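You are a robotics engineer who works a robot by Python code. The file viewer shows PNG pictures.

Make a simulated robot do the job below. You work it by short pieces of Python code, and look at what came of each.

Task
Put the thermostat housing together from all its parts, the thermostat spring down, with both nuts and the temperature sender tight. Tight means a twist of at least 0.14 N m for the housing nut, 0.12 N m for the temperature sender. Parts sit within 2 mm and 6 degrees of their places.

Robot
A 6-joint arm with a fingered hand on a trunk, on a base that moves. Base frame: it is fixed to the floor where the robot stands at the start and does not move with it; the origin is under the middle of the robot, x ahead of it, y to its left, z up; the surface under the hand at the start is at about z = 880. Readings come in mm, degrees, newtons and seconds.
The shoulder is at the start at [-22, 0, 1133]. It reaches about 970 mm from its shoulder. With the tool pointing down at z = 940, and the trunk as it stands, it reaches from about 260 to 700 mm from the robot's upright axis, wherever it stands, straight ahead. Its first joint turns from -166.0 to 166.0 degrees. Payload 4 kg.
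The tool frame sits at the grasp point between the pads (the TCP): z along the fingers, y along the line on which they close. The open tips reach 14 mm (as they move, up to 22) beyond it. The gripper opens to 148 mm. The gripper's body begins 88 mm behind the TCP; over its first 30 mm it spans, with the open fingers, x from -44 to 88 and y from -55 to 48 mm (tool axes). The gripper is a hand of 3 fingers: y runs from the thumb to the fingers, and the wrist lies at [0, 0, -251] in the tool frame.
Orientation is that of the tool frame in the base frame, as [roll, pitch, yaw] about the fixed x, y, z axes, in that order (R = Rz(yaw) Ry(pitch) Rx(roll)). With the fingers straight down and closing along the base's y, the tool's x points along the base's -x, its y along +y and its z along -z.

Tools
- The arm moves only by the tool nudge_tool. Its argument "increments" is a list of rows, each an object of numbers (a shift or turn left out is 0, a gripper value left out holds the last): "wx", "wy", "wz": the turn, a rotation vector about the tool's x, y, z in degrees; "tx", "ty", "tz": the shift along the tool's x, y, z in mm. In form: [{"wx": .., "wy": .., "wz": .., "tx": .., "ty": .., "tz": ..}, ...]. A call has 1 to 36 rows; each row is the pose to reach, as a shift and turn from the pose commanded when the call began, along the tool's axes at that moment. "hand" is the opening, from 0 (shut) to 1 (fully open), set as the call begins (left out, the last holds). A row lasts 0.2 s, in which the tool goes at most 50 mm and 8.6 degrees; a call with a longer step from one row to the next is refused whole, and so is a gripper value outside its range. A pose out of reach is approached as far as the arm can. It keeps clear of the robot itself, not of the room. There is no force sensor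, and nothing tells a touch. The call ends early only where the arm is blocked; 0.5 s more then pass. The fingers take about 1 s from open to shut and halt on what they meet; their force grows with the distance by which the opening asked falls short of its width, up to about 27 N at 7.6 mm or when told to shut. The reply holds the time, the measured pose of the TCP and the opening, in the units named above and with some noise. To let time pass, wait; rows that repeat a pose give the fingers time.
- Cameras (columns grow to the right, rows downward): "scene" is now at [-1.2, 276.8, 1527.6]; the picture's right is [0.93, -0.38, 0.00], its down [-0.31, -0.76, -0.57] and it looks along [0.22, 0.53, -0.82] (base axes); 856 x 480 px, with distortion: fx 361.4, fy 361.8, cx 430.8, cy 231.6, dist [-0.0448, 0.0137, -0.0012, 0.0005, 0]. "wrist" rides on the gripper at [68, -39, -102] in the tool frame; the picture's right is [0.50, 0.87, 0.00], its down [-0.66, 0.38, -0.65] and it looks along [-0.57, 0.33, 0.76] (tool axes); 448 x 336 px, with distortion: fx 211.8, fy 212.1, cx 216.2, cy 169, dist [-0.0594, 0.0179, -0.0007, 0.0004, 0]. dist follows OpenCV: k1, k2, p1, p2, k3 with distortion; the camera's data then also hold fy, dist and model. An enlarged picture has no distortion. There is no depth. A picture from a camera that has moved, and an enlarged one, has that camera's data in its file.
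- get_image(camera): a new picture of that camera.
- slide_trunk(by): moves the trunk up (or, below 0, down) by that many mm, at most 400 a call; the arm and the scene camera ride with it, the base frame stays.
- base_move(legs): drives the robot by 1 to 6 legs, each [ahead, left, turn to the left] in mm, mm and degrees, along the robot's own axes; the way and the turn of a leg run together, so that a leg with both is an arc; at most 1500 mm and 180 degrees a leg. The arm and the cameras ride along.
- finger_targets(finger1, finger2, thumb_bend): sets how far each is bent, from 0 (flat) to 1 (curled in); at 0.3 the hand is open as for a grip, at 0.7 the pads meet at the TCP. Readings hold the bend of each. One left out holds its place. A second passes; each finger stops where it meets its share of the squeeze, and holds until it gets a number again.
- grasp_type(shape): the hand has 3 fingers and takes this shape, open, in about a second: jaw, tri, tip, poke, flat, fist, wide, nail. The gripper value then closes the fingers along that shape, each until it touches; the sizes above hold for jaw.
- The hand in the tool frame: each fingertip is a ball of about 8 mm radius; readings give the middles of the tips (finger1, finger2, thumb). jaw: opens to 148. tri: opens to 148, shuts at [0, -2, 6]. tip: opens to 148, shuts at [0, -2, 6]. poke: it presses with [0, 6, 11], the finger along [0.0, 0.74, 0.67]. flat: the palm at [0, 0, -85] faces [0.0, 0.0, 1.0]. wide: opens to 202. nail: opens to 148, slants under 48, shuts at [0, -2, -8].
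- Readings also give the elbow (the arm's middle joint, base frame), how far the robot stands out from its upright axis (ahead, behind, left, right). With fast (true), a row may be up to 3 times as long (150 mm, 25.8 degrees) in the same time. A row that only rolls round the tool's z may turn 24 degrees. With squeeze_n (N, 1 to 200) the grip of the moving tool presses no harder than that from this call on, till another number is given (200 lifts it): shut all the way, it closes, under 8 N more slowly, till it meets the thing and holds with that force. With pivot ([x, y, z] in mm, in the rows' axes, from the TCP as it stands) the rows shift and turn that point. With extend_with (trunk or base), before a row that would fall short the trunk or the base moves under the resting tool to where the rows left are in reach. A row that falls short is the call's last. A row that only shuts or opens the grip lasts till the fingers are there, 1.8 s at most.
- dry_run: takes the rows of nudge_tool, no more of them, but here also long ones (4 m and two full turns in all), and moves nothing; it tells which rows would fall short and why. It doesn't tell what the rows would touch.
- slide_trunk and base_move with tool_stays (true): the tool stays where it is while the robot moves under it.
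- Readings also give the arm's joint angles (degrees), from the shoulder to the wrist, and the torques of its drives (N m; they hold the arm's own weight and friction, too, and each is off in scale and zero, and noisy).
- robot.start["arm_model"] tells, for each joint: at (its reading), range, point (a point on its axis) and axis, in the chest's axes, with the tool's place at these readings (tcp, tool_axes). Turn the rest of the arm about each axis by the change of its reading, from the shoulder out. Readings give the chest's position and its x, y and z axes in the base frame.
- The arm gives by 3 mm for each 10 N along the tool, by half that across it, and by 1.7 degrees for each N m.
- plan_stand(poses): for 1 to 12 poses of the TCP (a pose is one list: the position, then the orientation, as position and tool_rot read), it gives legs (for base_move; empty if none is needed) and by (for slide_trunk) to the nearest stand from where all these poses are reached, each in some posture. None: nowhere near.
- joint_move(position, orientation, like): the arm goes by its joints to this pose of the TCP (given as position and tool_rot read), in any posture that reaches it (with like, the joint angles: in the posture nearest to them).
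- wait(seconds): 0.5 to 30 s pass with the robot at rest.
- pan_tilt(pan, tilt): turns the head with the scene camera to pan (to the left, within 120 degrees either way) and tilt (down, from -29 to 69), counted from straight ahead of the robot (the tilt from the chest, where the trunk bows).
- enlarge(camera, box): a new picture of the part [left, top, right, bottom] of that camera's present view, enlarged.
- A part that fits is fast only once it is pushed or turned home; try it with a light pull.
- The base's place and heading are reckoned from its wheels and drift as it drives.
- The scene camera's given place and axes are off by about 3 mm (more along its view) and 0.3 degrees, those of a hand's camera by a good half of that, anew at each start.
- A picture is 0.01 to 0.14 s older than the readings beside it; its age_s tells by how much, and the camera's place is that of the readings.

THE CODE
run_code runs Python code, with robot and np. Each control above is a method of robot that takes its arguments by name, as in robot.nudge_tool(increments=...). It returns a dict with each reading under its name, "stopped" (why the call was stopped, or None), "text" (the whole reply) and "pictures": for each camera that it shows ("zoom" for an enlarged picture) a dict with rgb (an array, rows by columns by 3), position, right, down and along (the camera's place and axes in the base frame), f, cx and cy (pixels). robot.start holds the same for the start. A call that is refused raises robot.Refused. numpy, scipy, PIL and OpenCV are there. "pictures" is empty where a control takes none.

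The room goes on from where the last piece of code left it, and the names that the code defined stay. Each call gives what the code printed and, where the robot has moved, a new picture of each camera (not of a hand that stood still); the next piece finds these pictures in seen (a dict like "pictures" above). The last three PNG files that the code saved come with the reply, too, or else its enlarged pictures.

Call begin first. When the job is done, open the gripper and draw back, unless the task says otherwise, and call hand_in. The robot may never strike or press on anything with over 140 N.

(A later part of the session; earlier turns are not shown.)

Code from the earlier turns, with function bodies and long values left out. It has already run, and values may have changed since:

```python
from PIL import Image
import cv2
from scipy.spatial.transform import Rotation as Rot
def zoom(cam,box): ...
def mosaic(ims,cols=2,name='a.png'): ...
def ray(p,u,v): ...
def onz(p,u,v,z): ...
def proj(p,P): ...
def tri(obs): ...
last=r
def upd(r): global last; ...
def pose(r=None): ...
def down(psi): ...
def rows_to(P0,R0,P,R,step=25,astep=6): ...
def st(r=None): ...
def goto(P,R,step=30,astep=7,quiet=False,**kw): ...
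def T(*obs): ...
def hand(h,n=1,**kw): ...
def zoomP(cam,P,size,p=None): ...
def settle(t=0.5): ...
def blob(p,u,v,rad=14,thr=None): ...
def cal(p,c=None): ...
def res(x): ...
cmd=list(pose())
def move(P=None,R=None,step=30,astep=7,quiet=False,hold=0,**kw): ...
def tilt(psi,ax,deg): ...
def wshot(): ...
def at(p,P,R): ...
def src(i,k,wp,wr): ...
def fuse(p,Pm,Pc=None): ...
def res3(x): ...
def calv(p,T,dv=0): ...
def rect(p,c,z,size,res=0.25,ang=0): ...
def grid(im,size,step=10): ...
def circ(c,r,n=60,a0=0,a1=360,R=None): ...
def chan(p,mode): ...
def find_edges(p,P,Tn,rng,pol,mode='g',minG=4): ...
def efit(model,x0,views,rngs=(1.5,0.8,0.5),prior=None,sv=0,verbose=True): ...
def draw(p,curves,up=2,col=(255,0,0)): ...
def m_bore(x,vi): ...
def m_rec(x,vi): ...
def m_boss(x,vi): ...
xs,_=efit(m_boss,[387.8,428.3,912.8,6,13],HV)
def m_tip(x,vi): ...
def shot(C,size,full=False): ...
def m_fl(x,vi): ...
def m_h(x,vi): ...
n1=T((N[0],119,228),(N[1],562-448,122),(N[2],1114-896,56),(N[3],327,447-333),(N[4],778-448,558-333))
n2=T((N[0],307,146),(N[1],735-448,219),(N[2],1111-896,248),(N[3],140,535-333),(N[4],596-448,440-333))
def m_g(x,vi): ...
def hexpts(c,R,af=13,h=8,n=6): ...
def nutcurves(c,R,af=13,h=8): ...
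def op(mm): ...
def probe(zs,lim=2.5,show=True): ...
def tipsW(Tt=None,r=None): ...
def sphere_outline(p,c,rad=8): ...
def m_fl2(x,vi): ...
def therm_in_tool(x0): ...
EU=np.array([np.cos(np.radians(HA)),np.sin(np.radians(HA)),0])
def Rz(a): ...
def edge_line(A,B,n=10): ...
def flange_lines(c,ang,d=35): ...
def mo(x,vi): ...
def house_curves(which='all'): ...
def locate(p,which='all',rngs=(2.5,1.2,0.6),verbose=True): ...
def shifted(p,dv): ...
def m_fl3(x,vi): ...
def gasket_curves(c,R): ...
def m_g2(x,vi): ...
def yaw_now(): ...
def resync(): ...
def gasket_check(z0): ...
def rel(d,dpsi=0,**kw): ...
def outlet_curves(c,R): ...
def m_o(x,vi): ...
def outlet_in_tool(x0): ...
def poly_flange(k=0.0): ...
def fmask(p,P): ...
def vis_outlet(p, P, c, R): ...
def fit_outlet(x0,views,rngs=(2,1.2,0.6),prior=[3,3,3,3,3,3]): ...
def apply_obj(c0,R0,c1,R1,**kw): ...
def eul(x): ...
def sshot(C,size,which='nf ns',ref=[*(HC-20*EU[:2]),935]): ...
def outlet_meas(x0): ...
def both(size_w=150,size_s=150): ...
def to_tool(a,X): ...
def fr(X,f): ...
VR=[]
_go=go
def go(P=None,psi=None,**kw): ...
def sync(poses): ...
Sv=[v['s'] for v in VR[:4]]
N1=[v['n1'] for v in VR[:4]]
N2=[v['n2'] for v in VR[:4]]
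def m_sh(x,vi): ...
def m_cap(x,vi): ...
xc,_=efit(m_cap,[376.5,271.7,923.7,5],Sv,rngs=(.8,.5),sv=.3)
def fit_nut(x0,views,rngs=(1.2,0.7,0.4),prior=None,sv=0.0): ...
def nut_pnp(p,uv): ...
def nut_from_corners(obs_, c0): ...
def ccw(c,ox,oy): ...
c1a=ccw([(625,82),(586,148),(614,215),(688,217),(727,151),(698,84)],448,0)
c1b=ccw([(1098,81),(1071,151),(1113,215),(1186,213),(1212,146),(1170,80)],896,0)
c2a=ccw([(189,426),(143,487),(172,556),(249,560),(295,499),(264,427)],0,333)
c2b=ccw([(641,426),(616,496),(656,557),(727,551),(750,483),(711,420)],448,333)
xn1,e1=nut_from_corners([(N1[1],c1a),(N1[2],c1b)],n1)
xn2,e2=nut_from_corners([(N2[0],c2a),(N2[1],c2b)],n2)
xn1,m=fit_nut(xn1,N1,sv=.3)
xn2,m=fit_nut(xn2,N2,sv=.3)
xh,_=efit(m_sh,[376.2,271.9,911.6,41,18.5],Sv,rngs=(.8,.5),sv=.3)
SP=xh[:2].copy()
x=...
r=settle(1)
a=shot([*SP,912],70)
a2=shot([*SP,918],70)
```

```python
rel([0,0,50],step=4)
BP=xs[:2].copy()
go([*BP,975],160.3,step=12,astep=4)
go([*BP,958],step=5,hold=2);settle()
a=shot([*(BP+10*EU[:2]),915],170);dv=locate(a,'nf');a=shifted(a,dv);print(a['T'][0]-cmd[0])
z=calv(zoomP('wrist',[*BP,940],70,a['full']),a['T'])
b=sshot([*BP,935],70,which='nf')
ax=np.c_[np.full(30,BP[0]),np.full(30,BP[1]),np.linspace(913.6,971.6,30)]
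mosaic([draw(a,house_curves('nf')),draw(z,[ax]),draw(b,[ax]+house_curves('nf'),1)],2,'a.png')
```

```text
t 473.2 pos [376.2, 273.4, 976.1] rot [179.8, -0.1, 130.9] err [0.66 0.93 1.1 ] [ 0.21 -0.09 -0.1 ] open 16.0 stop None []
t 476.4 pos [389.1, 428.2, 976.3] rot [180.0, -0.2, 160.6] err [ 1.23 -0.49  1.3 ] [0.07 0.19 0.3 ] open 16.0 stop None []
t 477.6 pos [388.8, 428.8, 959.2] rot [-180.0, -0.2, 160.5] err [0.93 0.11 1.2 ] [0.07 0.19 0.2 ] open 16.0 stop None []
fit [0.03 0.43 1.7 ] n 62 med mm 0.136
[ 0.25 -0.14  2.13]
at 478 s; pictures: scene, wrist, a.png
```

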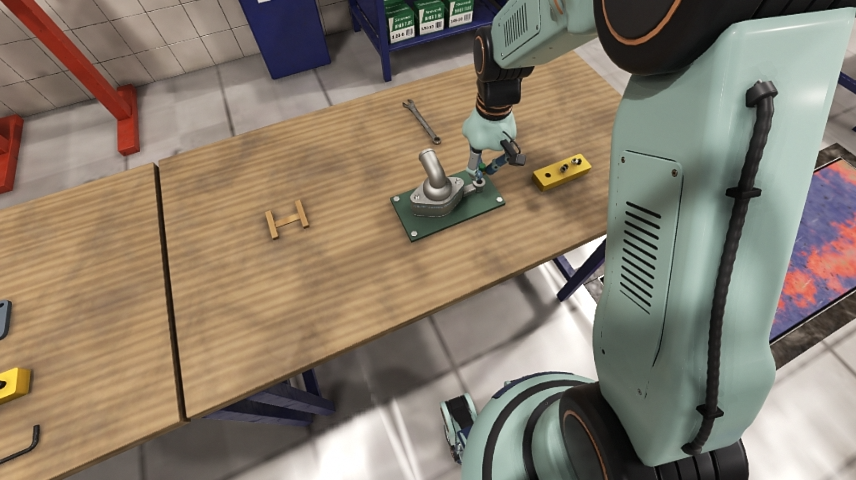

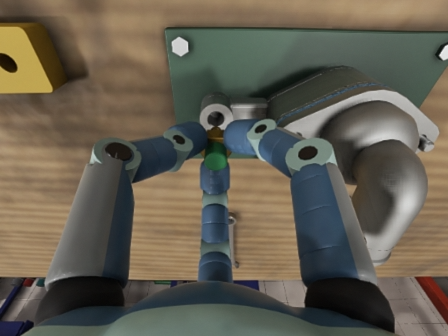

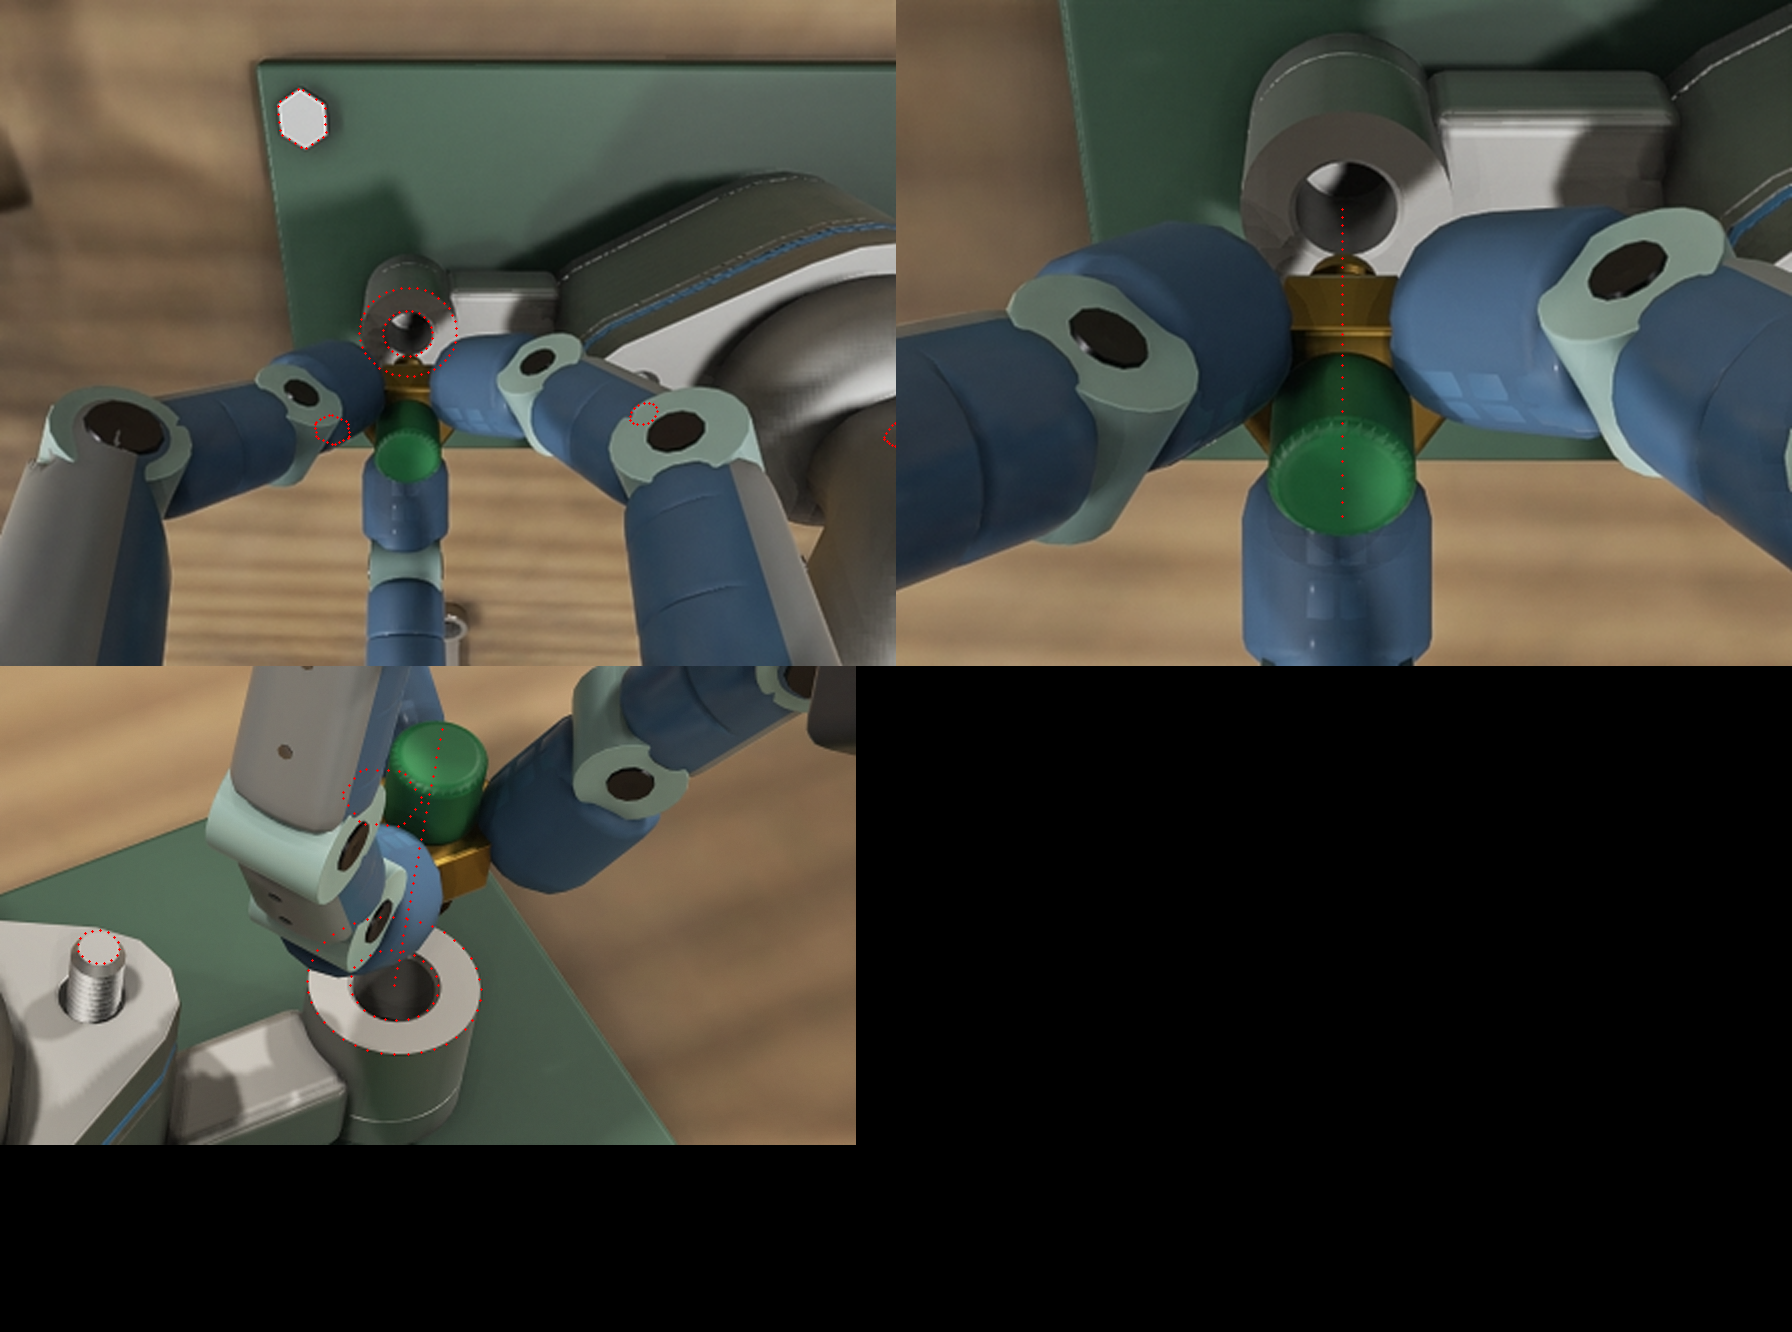

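```python
rel([0,-0.2,-8],step=4,hold=1)
o=probe(np.arange(948,925,-1.0),lim=1.3)
z=shot([*BP,925],70);b=sshot([*BP,925],70,which='nf')
mosaic([draw(z,[ax]),draw(b,[ax]+house_curves('nf'),1)],2,'a.png')
```

```text
t 479.0 pos [388.5, 427.3, 949.9] rot [-180.0, -0.2, 160.5] err [ 0.63 -1.19 -0.1 ] [0.07 0.19 0.2 ] open 16.0 stop None []
948.0 [387.4, 429.3, 949.5] 1.5 [-16.48  -4.64  -0.07  -0.01] [5.5 5.7 5.5] 16.0
947.0 [389.2, 428.1, 947.3] 0.3 [-16.88  -4.62  -0.02  -0.02] [5.5 5.7 5.5] 15.9
946.0 [386.8, 427.7, 946.9] 0.9 [-16.74  -4.64  -0.07  -0.02] [5.5 5.7 5.5] 15.9
945.0 [388.0, 429.4, 945.8] 0.8 [-16.85  -4.57  -0.09  -0.02] [5.5 5.7 5.5] 15.9
944.0 [388.0, 429.4, 945.9] 1.9 [-16.92  -4.69  -0.01  -0.02] [5.5 5.7 5.5] 15.9
943.0 [387.4, 428.5, 942.7] -0.3 [-16.58  -4.71  -0.08  -0.02] [5.5 5.7 5.5] 15.9
942.0 [388.1, 428.0, 942.5] 0.5 [-16.8   -4.62  -0.07  -0.03] [5.5 5.7 5.5] 15.9
941.0 [387.8, 427.9, 940.3] -0.7 [-17.22  -4.95   0.08  -0.01] [5.5 5.7 5.5] 15.9
940.0 [389.2, 427.7, 939.4] -0.6 [-16.81  -4.5   -0.08  -0.03] [5.5 5.7 5.5] 15.9
939.0 [388.6, 427.4, 939.2] 0.2 [-16.58  -4.55  -0.09  -0.04] [5.5 5.7 5.5] 15.9
938.0 [388.7, 429.1, 938.1] 0.1 [-16.62  -4.44  -0.08  -0.01] [5.5 5.7 5.5] 15.9
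937.0 [387.9, 428.2, 937.5] 0.5 [-16.85  -4.52  -0.05  -0.02] [5.5 5.7 5.5] 15.9
936.0 [388.0, 428.2, 937.6] 1.6 [-16.91  -4.61  -0.02  -0.02] [5.5 5.7 5.5] 15.9
935.0 [388.3, 428.1, 934.9] -0.1 [-16.82  -4.43  -0.08  -0.01] [5.5 5.7 5.5] 15.9
934.0 [388.8, 428.9, 933.4] -0.6 [-18.48  -5.17  -0.2    0.01] [5.5 5.7 5.5] 15.9
at 488 s; pictures: scene, wrist, a.png
```

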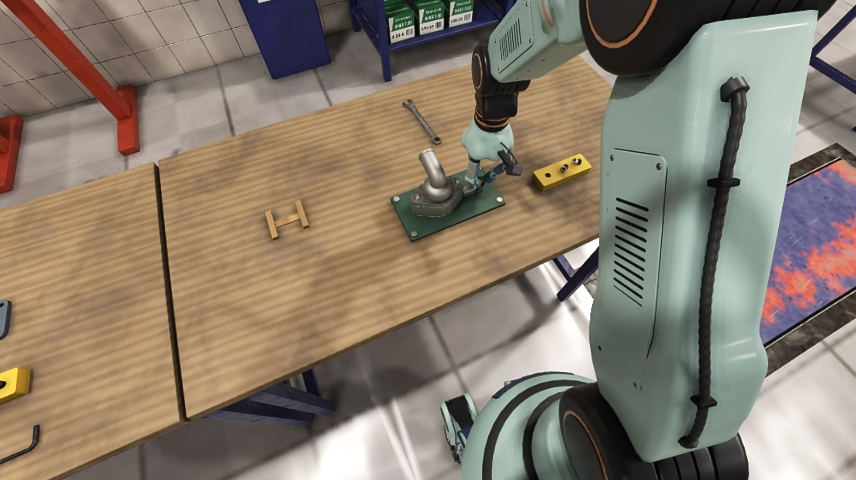

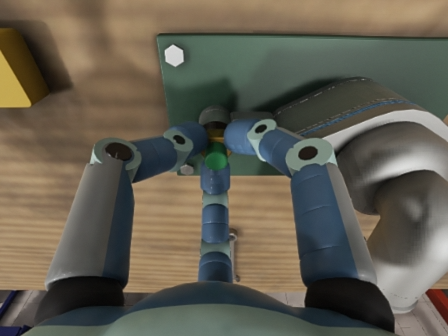

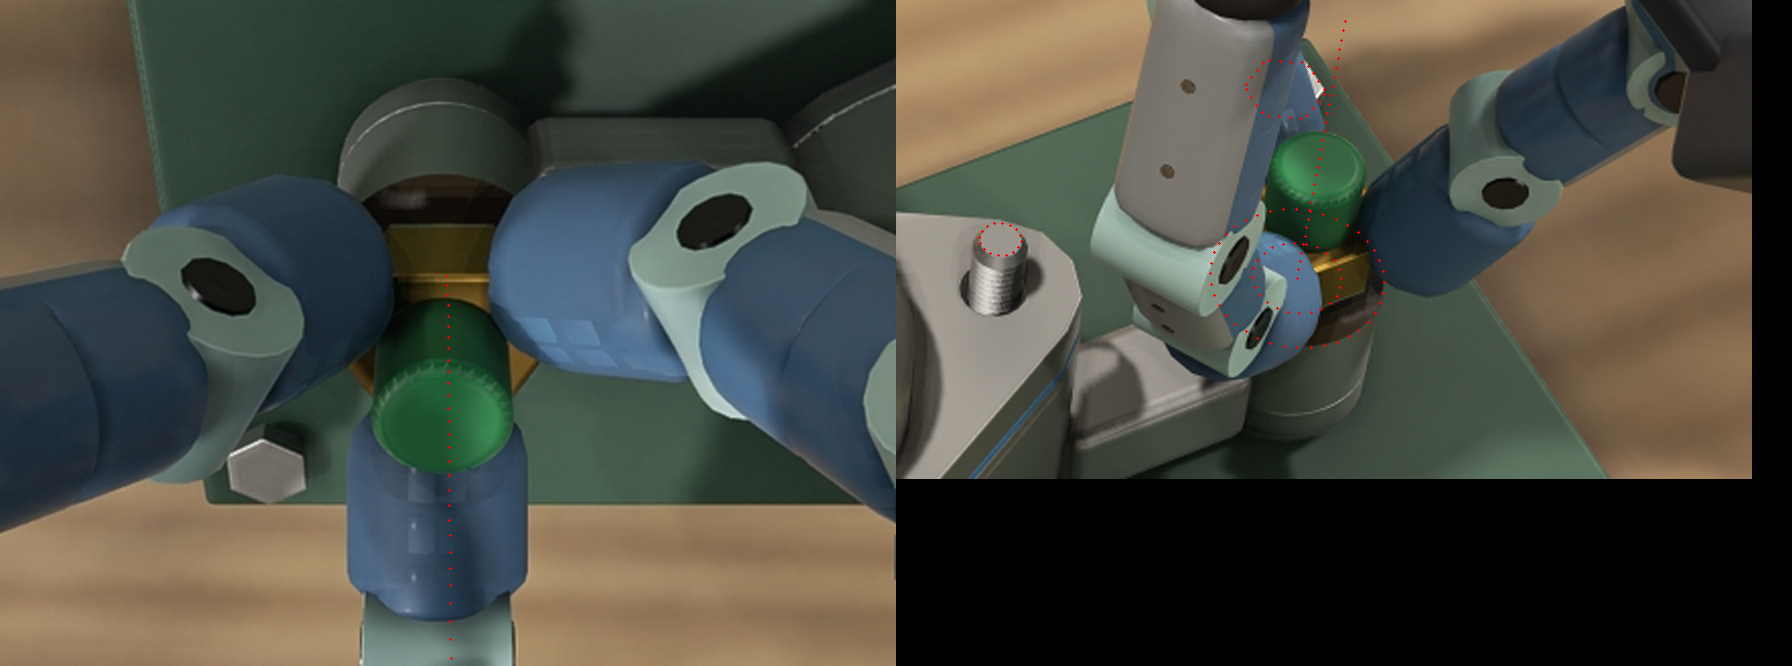

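```python
rel([0,0,-0.7],hold=1);print(last['joint torques'])
r=hand(op(34),5);print(r['opening'],r['joint torques'])
rel([0,0,25],step=8,hold=1)
def m_send(x,vi):
    h=hexpts([x[0],x[1],x[2]],Rz(x[3]),18.3,n=6)
    return [(h[0],h[1],0,'g'),(*circ([x[0],x[1],x[2]+12.0],5.57,30),0,'g')]
def sender_meas(z0,a0=None,psis=None):
    V=[]
    for psi in (psis or [None]):
        if psi is not None: go(None,psi,astep=8,quiet=True)
        settle();a=shot([*(BP+5*EU[:2]),905],150);dv=locate(a,'nf nb',verbose=False);a=shifted(a,dv)
        V.append(calv(zoomP('wrist',[*BP,z0+4],45,a['full']),a['T']))
    V.append(sshot([*BP,z0+4],50,which='nf nb'))
    return V
V=sender_meas(929,psis=[160.3,100.3])
x,_=efit(m_send,[*BP,929,70],V,rngs=(1.5,1,.5),prior=[.5,.5,3,5])
mosaic([draw(v,m_send(x,0),1) for v in V],3,'a.png')
```

```text
t 488.2 pos [387.7, 429.7, 933.9] rot [179.9, -0.2, 160.6] err [-0.17  1.21  0.6 ] [0.16 0.16 0.3 ] open 15.9 stop None []
[0.77, -17.24, 0.15, -4.77, -0.08, 0.06, 0.0]
35.2 [0.55, -16.57, 0.07, -4.5, -0.08, 0.0, -0.01]
t 491.1 pos [388.1, 427.3, 957.4] rot [179.9, -0.2, 160.5] err [ 0.23 -1.19 -0.9 ] [0.16 0.15 0.2 ] open 35.2 stop None []
fit [387.94 428.66 928.81  68.98] n 150 med mm 0.187
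at 494 s; pictures: scene, wrist
```

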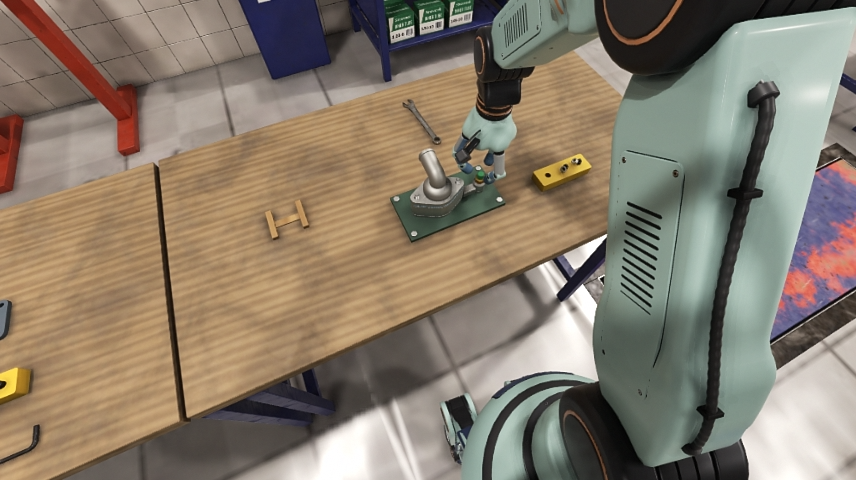

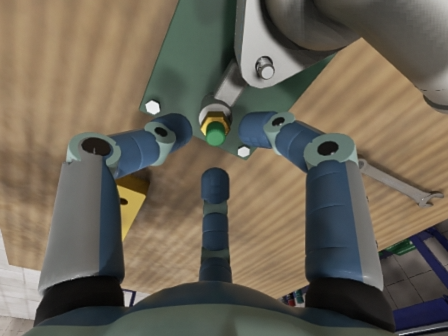

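View /workdir/runs/start0/a.png

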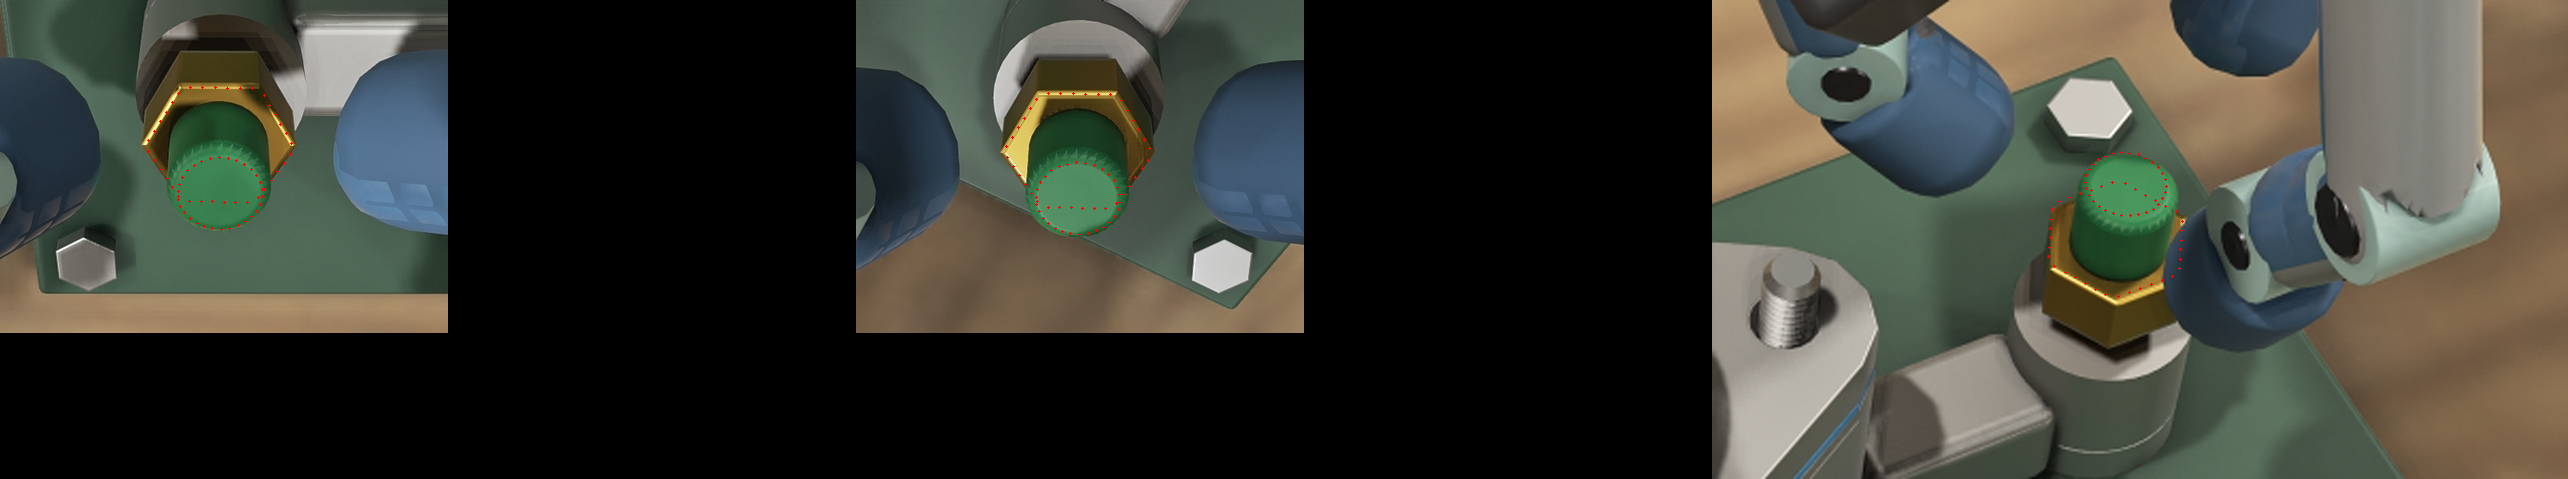

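```python
def mosaic(ims,cols=2,name='a.png'):
    h=max(i.shape[0] for i in ims); w=max(i.shape[1] for i in ims)
    rows=(len(ims)+cols-1)//cols
    M=np.zeros((rows*h,cols*w,3),np.uint8)
    for k,i in enumerate(ims):
        M[(k//cols)*h:(k//cols)*h+i.shape[0],(k%cols)*w:(k%cols)*w+i.shape[1]]=i
    s=min(1,1900/max(M.shape[:2]))
    if s<1: M=cv2.resize(M,None,fx=s,fy=s,interpolation=cv2.INTER_AREA)
    Image.fromarray(M).save(name)
def roll_to(psi,**kw):
    while abs(psi-yaw_now())>0.01:
        d=np.clip(psi-yaw_now(),-160,160); r=rel([0,0,0],d,astep=20,quiet=True,**kw)
BC=BP+np.array([-0.2,0.1])
go([*BC,958],100.3,quiet=True);roll_to(250);go([*BC,940.8],250,step=6,hold=1)
r=hand(op(22),4);r=hand(0,6,squeeze_n=12);print(r['opening'],r['fingertips'],r['joint torques'])
def stroke(total,chunk=30,pitch=1.5,lim=0.12):
    done=0
    while done<total-1e-6:
        d=min(chunk,total-done);r=rel([0,0,-pitch*d/360],-d,astep=7.5,quiet=True,hold=1);done+=d
        print(round(yaw_now()),r['position'],r['tool_rot'],r['joint torques'],r['opening'])
        if abs(r['joint torques'][6])>lim or r['stopped']: break
    return done
stroke(120)
z=shot([*BP,930],60);b=sshot([*BP,930],70,which='nf nb');print(last['fingertips'])
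mosaic([draw(z,[ax]),draw(b,[],1)],2,'a.png')
```

```text
t 497.5 pos [388.7, 426.8, 941.8] rot [179.8, 0.1, -110.1] err [ 1.03 -1.99  1.  ] [ 0.16  0.15 -0.1 ] open 35.2 stop None []
9.9 [[11.4, 7.2, 6.1], [-11.1, 6.1, 5.8], [-0.3, -12.4, 4.9]] [1.54, -16.21, 0.16, -4.57, -0.39, -0.28, 0.0]
220 [389.3, 429.4, 941.6] [179.7, 0.3, -139.9] [1.16, -15.17, 0.06, -4.06, -0.11, 0.0, -0.03] 9.9
190 [389.5, 429.3, 941.5] [179.6, 0.0, -169.8] [0.81, -16.2, -0.04, -4.86, -0.06, 0.07, 0.0] 9.9
160 [389.5, 429.1, 941.3] [179.7, -0.1, 160.1] [0.71, -16.24, -0.1, -4.31, -0.08, -0.04, -0.05] 9.9
130 [387.8, 429.5, 940.6] [179.9, -0.1, 129.9] [0.37, -15.61, 0.01, -3.61, -0.07, -0.01, 0.0] 9.8
[[11.1, 6.2, 6.5], [-11.7, 5.1, 6.5], [-0.1, -12.3, 6.0]]
at 506 s; pictures: scene, wrist, a.png
```

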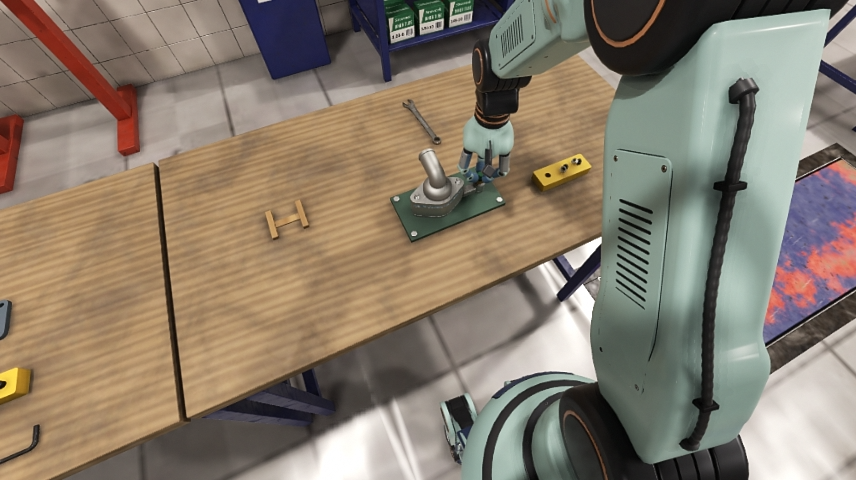

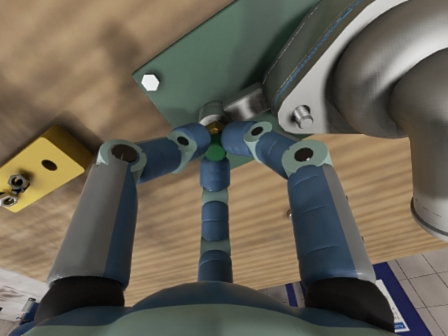

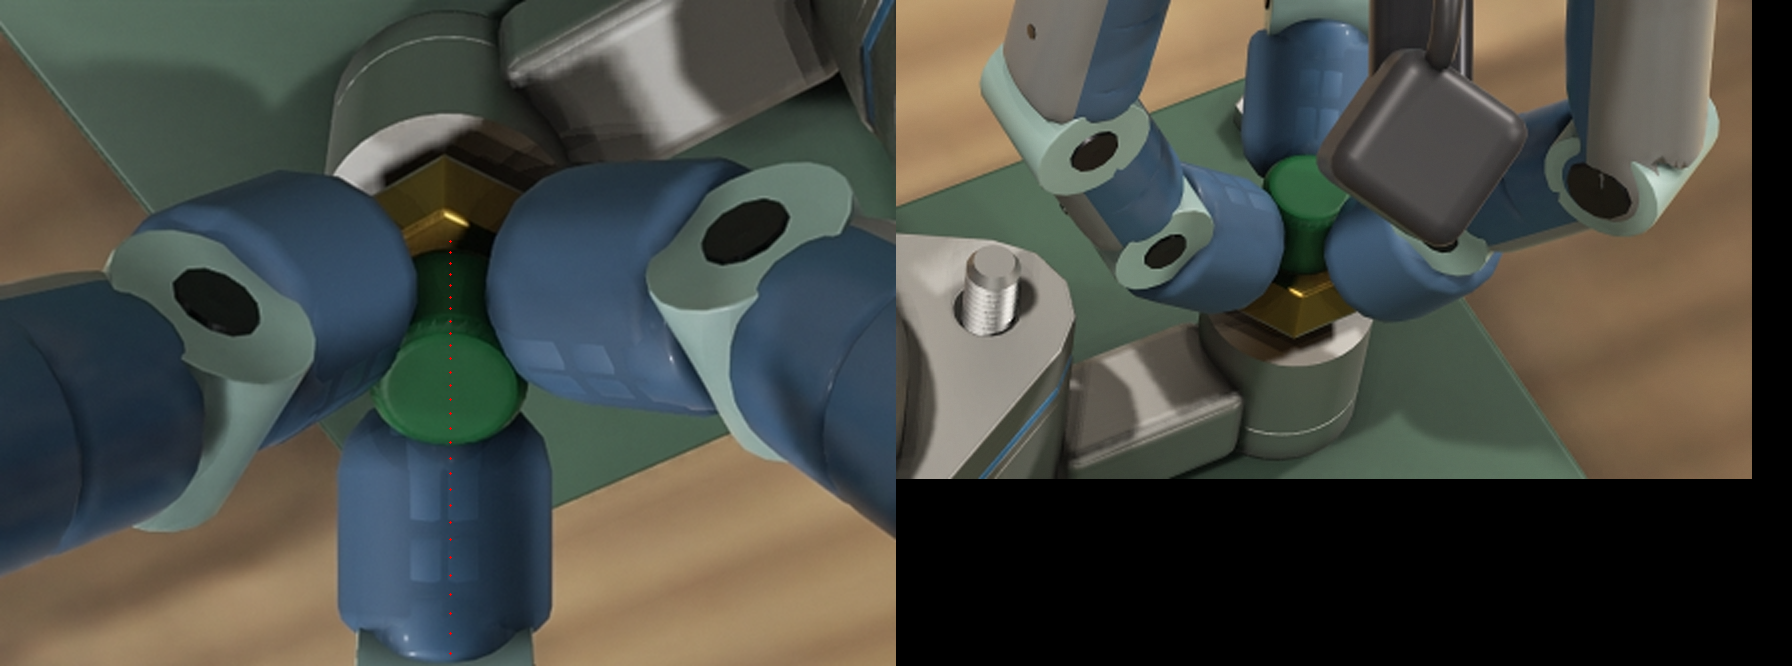

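```python
stroke(200,chunk=40)
r=hand(op(26),4);rel([0,0,18],step=8,quiet=True)
roll_to(100.3);V=sender_meas(928,psis=[100.3,160.3])
def fit_sender(V,z0,a0):
    best=None
    for da in (0,-20,20):
        x,_=efit(m_send,[*BP,z0,a0+da],V,rngs=(1.5,1,.5),prior=[.3,.3,3,15],verbose=False)
        sc=0
        for p in V:
            for P,Tn,pol,mode in m_send(x,0):
                e,nr,ok,s_=find_edges(p,P,Tn,0.6,pol,mode);sc+=((np.abs(((proj(p,P)-e)*nr).sum(1)/s_)<0.2)&ok).sum()
        if best is None or sc>best[0]: best=(sc,x)
    print('sender',best[1],'angle mod 60',best[1][3]%60,best[0]);return best[1]
x=fit_sender(V,927.3,69-320+300)
mosaic([draw(v,m_send(x,0),1)[:333,:600] for v in V],3,'a.png')
```

```text
90 [387.6, 429.4, 940.4] [179.8, 0.1, 90.0] [0.76, -15.03, -0.04, -4.18, 0.05, 0.01, -0.01] 9.8
50 [387.4, 429.4, 940.3] [-179.9, -0.1, 50.1] [0.48, -15.14, -0.05, -4.3, -0.03, -0.09, -0.02] 10.0
10 [387.3, 429.6, 940.1] [-180.0, 0.0, 9.8] [1.18, -15.96, -0.15, -4.73, -0.03, -0.7, -0.02] 9.9
-30 [387.6, 429.8, 940.2] [179.7, 0.3, -29.8] [0.8, -16.6, -0.11, -4.37, -0.01, -0.17, -0.06] 9.9
-70 [387.5, 430.1, 940.1] [179.9, 0.2, -69.8] [0.64, -14.75, -0.14, -3.97, -0.03, 0.06, 0.0] 9.8
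sender [387.98 428.76 927.44  56.37] angle mod 60 56.369560824653696 60
at 522 s; pictures: scene, wrist, a.png
```

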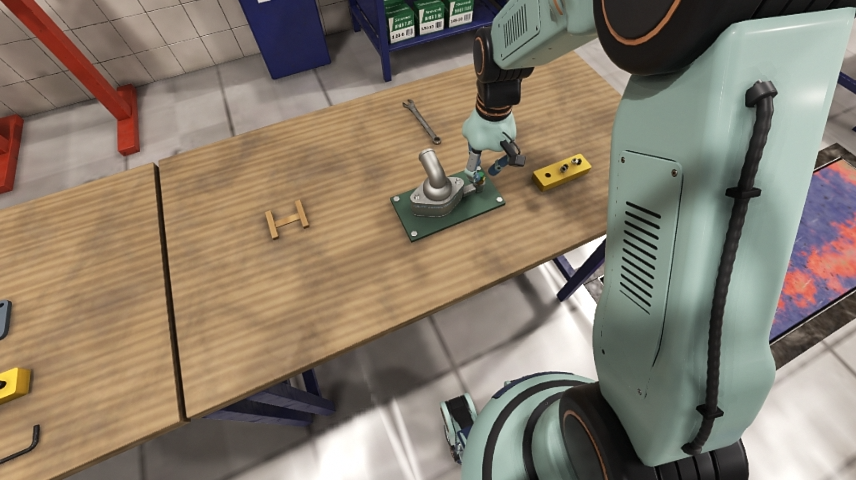

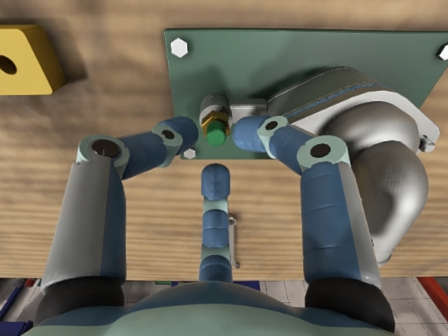

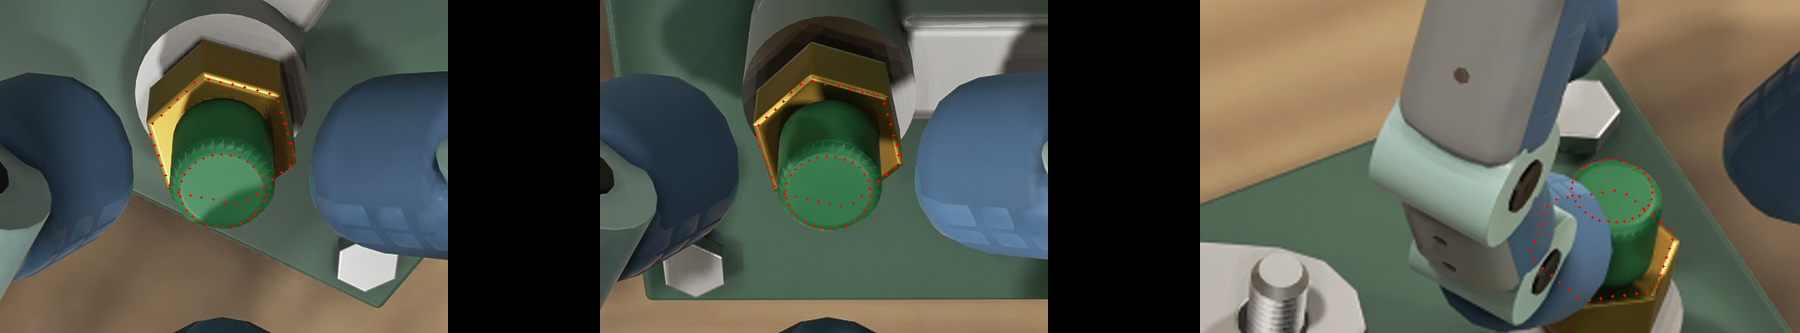

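```python
BC=BP+np.array([-0.2,0.8])
def stroke(total,chunk=30,pitch=1.5,lim=0.1,show=True):
    done=0;L=[]
    while done<total-1e-6:
        d=min(chunk,total-done);r=rel([0,0,-pitch*d/360],-d,astep=7.5,quiet=True,hold=1);done+=d
        L.append((round(yaw_now()),r['joint torques'][6],r['joint torques'][1],r['joint torques'][0]))
        if abs(r['joint torques'][6])>lim or r['stopped']: break
    if show: print(L,r['opening'],r['fingertips'])
    return done
for zc in (939.5,938.2,936.9):
    roll_to(250);go([*BC,zc],250,step=6,hold=1,quiet=True)
    r=hand(0,6,squeeze_n=14)
    d=stroke(320,chunk=32 if zc>937.5 else 16)
    if d<320: break
    r=hand(op(26),4);rel([0,0,12],step=8,quiet=True)
z=shot([*BP,925],60);b=sshot([*BP,925],70,which='nf nb')
mosaic([draw(z,[]),draw(b,[],1)],2,'a.png')
```

```text
[(218, -0.06, -16.36, -0.28), (186, 0.0, -15.71, -1.23), (154, -0.02, -16.93, -1.08), (122, 0.0, -16.59, -0.98), (90, 0.0, -16.86, -0.64), (58, -0.02, -17.37, 0.85), (26, 0.01, -16.99, 0.73), (-6, -0.04, -17.05, 1.87), (-38, 0.0, -16.39, 1.99), (-70, 0.02, -16.42, 1.7)] 9.9 [[10.5, 8.1, 5.3], [-9.4, 7.7, 4.9], [0.2, -10.3, 4.7]]
[(218, 0.0, -17.68, -0.17), (186, 0.01, -17.39, -0.07), (154, -0.01, -16.72, -1.69), (122, -0.02, -17.69, -1.23), (90, -0.03, -18.05, -1.25), (58, -0.01, -16.81, -1.42), (26, -0.05, -16.96, -1.13), (-6, 0.0, -17.95, 1.23), (-38, -0.02, -19.71, 0.45), (-70, 0.0, -18.12, 0.69)] 12.0 [[11.9, 7.9, 5.5], [-9.7, 6.2, 4.7], [0.7, -11.8, 5.0]]
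[(234, 0.02, -17.02, 0.38), (218, 0.01, -16.4, 1.06), (202, -0.04, -16.17, 0.39), (186, -0.01, -16.61, 0.57), (170, -0.03, -15.88, 0.32), (154, 0.0, -16.2, 0.29), (138, 0.0, -16.32, 0.12), (122, 0.01, -16.42, -1.09), (106, 0.05, -16.72, -0.75), (90, 0.16, -16.75, -0.81)] 10.7 [[11.2, 3.9, 5.4], [-9.5, 8.2, 5.3], [-0.2, -12.2, 5.0]]
at 585 s; pictures: scene, wrist, a.png
```

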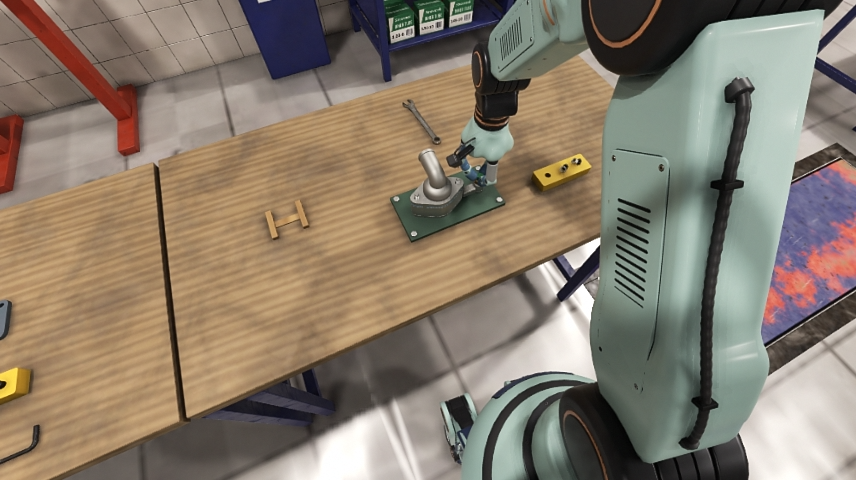

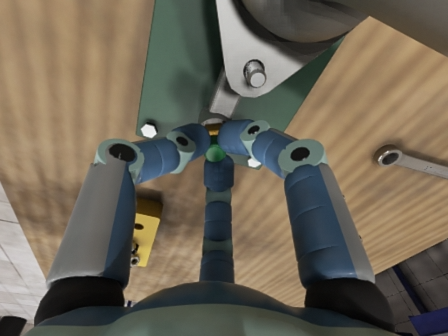

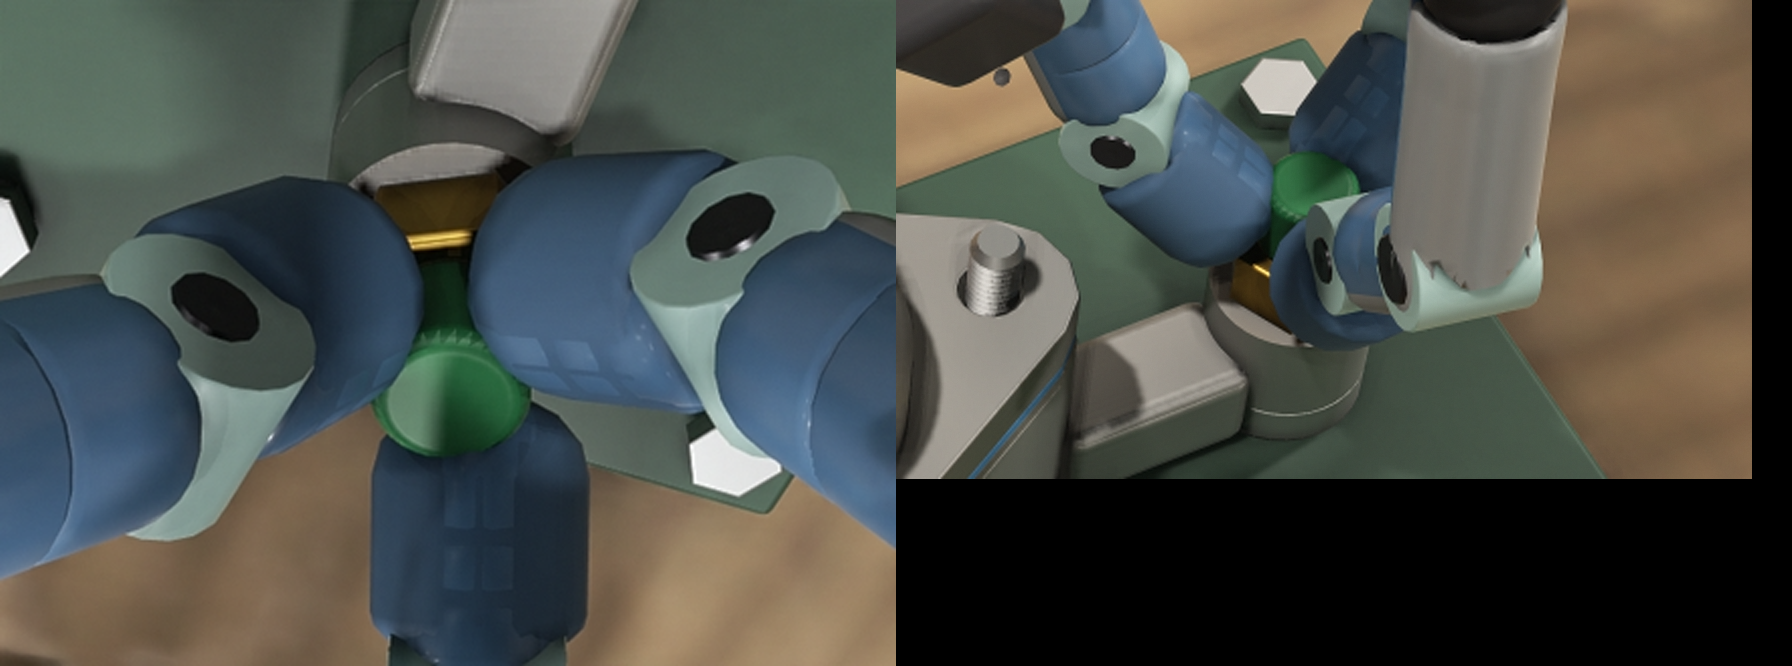

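```python
for i in range(6):
    r=rel([0,0,0],-4,quiet=True,hold=2);print(round(yaw_now()),r['tool_rot'],r['joint torques'],r['fingertips'])
    if r['joint torques'][6]>0.27: break
z=shot([*BP,925],60);Image.fromarray(draw(z,[])).save('a.png')
```

```text
86 [179.9, -0.3, 86.2] [0.49, -16.11, -0.07, -3.06, 0.25, 0.62, 0.14] [[10.8, 4.1, 6.2], [-9.5, 8.2, 5.3], [-0.2, -12.2, 5.0]]
82 [179.9, -0.2, 82.7] [0.75, -16.47, -0.05, -4.16, 0.13, 0.17, 0.2] [[10.8, 4.1, 6.2], [-10.3, 8.5, 4.2], [-0.2, -12.2, 5.0]]
78 [179.8, -0.3, 78.6] [0.67, -16.53, -0.07, -3.23, 0.42, 0.48, 0.13] [[6.7, 10.6, 5.4], [-10.8, 5.4, 5.3], [0.1, -13.2, 5.0]]
74 [179.8, 0.0, 74.2] [-1.59, -15.16, -0.14, -2.88, 0.8, 0.48, 0.1] [[6.9, 10.3, 5.9], [-12.2, 2.7, 4.8], [0.1, -13.2, 5.0]]
70 [179.9, -0.2, 69.9] [-2.8, -15.15, -0.16, -4.25, 1.04, 0.02, 0.01] [[9.6, 8.9, 6.3], [-11.1, 2.0, 4.1], [0.1, -13.2, 5.0]]
66 [180.0, -0.3, 66.0] [-3.28, -15.05, -0.15, -3.3, 1.18, 0.46, -0.06] [[9.9, 8.9, 5.8], [-9.8, 4.2, 4.9], [0.1, -13.2, 5.0]]
at 592 s; pictures: scene, wrist, a.png
```

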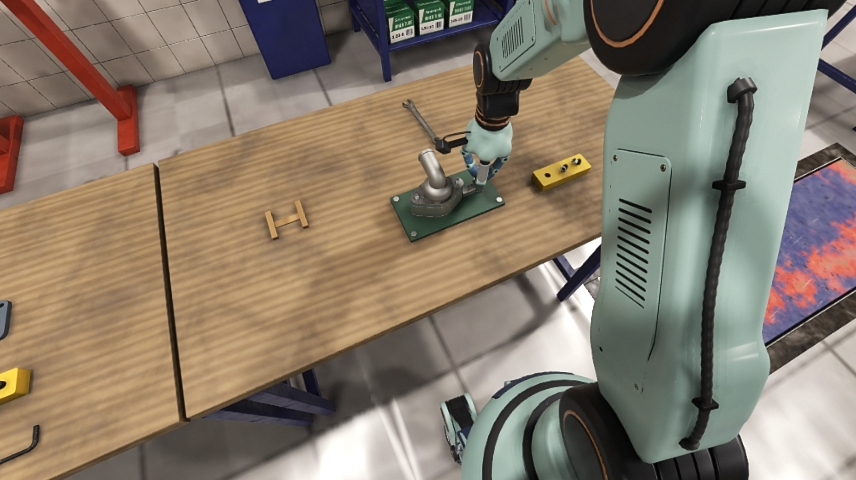

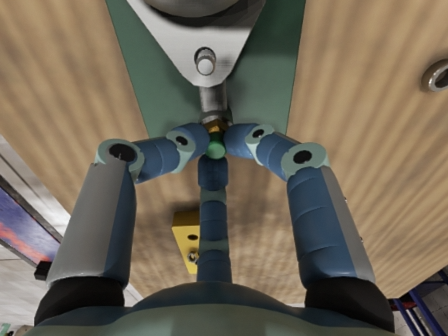

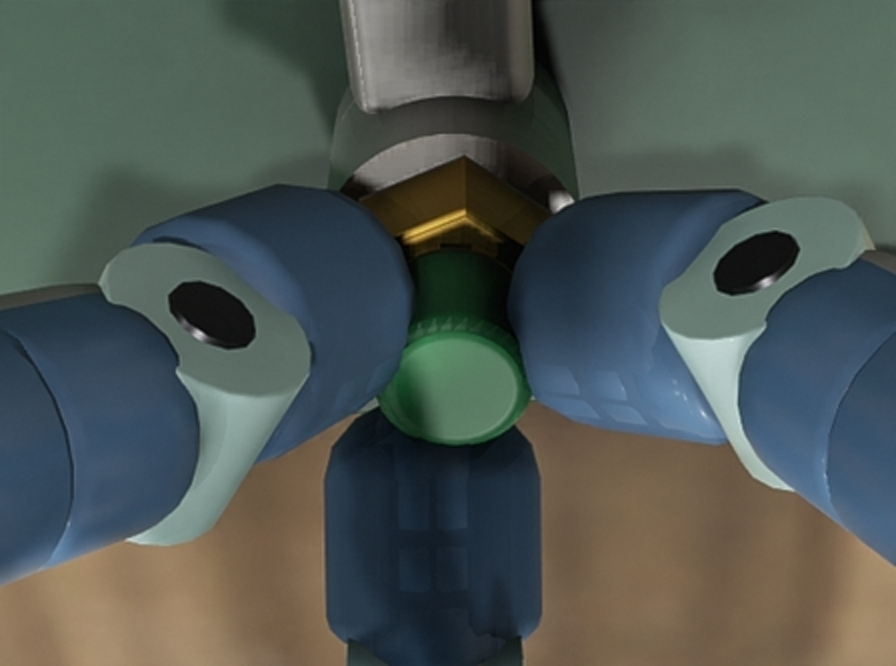

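```python
r=hand(op(28),4);rel([0,0,22],step=8,quiet=True)
V=sender_meas(924,psis=[100.3,160.3,220.3])
x=fit_sender(V,924,56.4-800+780)
mosaic([draw(v,m_send(x,0),1)[:333,:600] for v in V],2,'a.png')
```

```text
sender [387.92 428.97 924.22  61.6 ] angle mod 60 1.5962912632856714 96
at 601 s; pictures: scene, wrist, a.png
```

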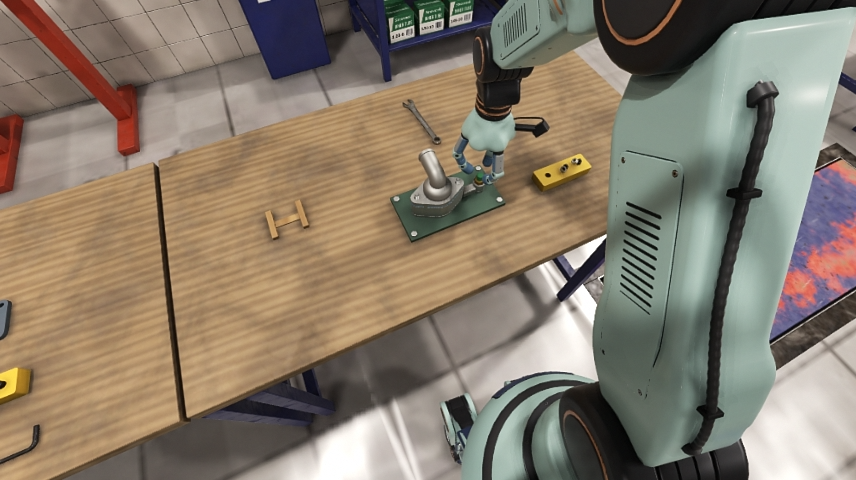

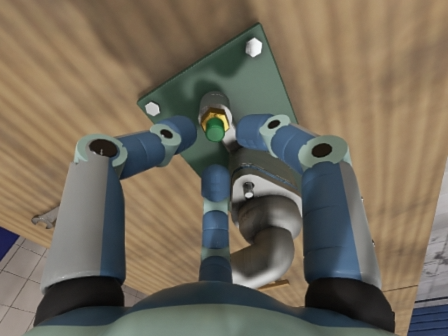

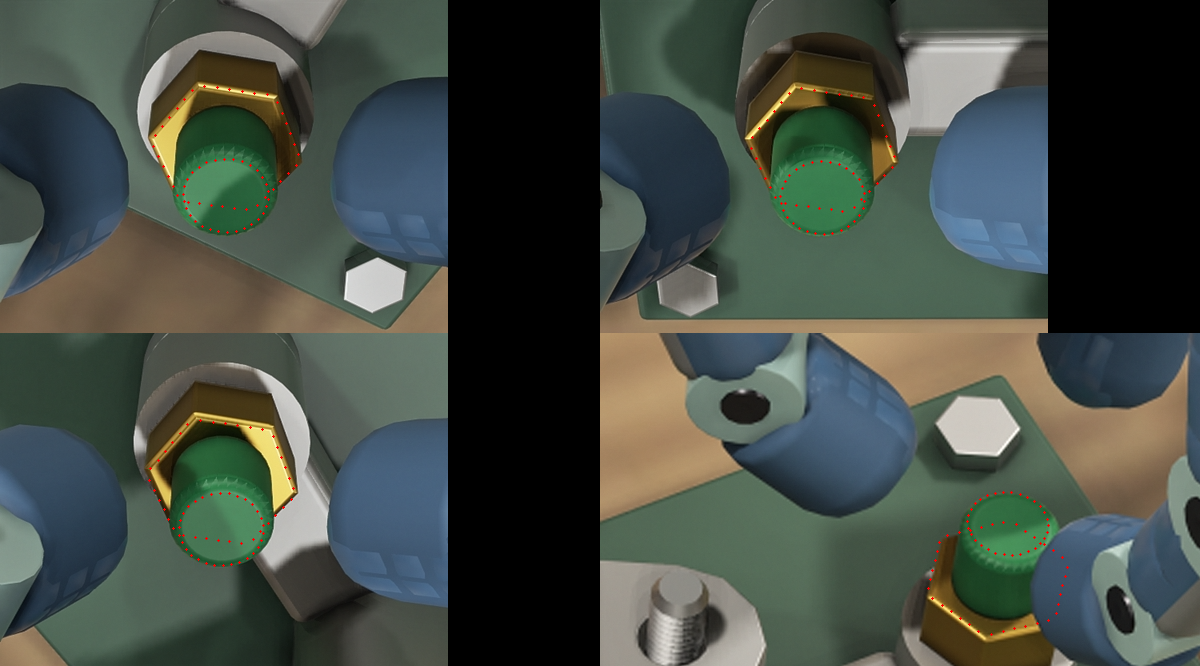

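```python
go([*BC,940],211.6,quiet=True,hand=op(27))
o=probe([932,930,929,928,927.3],lim=1.2)
r=hand(0,6,squeeze_n=24);print(r['opening'],r['fingertips'],r['joint torques'])
z0_=shot([*BP,922],60)
for i in range(10):
    r=rel([0,0,0],-2,quiet=True,hold=1);print(round(yaw_now(),1),r['tool_rot'],r['joint torques'],r['fingertips'])
    if r['joint torques'][6]>0.29: break
z=shot([*BP,922],60);mosaic([draw(z0_,[]),draw(z,[])],2,'a.png')
```

```text
932 [388.2, 430.3, 933.4] 1.4 [-16.7   -4.26  -0.13  -0.05] [6.  6.2 6.6] 28.1
930 [387.4, 430.0, 931.1] 1.1 [-16.73  -4.24  -0.09  -0.01] [6.  6.2 6.6] 28.1
929 [388.0, 429.3, 929.8] 0.8 [-16.74  -4.23  -0.1   -0.02] [6.  6.2 6.6] 28.1
928 [387.2, 429.8, 928.4] 0.4 [-16.56  -4.35  -0.08  -0.02] [6.  6.2 6.6] 28.1
927.3 [388.2, 429.5, 928.1] 0.8 [-16.85  -4.38  -0.1    0.  ] [6.  6.2 6.6] 28.1
14.4 [[12.2, 7.9, 5.7], [-13.0, 7.3, 5.4], [-0.3, -15.2, 5.9]] [-0.32, -17.47, -0.01, -4.78, 0.22, -0.14, -0.02]
209.6 [179.8, -0.1, -150.4] [-0.74, -17.64, 0.07, -5.59, 0.49, -0.05, -0.07] [[11.9, 6.6, 5.9], [-12.1, 7.6, 4.9], [-0.3, -15.2, 5.9]]
207.6 [179.8, -0.3, -152.4] [0.19, -17.32, 0.13, -4.45, 0.05, -0.1, -0.02] [[12.9, 7.5, 6.3], [-12.1, 7.6, 4.9], [-0.3, -15.2, 5.9]]
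205.6 [179.7, -0.1, -154.1] [0.8, -16.59, 0.01, -4.64, 0.13, 0.19, 0.03] [[12.9, 7.5, 6.3], [-12.1, 7.6, 4.9], [-0.2, -13.6, 5.2]]
203.6 [179.5, -0.2, -155.9] [0.65, -18.09, -0.03, -4.91, 0.02, 0.02, 0.08] [[13.2, 6.6, 6.1], [-11.7, 9.7, 5.3], [-0.2, -13.6, 5.2]]
201.6 [179.8, 0.0, -157.9] [1.25, -18.07, -0.06, -5.3, 0.19, -0.21, 0.22] [[13.2, 6.6, 6.1], [-11.7, 9.7, 5.3], [-0.2, -13.6, 5.2]]
199.6 [179.5, -0.1, -159.9] [0.84, -18.35, -0.11, -5.21, 0.15, 0.0, 0.2] [[14.1, 6.0, 6.0], [-11.7, 9.7, 5.3], [-0.2, -13.6, 5.2]]
197.6 [179.8, 0.1, -161.7] [0.79, -17.69, 0.03, -3.96, 0.32, 0.47, 0.3] [[14.1, 6.0, 6.0], [-11.7, 9.7, 5.3], [-0.6, -14.6, 5.9]]
at 611 s; pictures: scene, wrist, a.png
```

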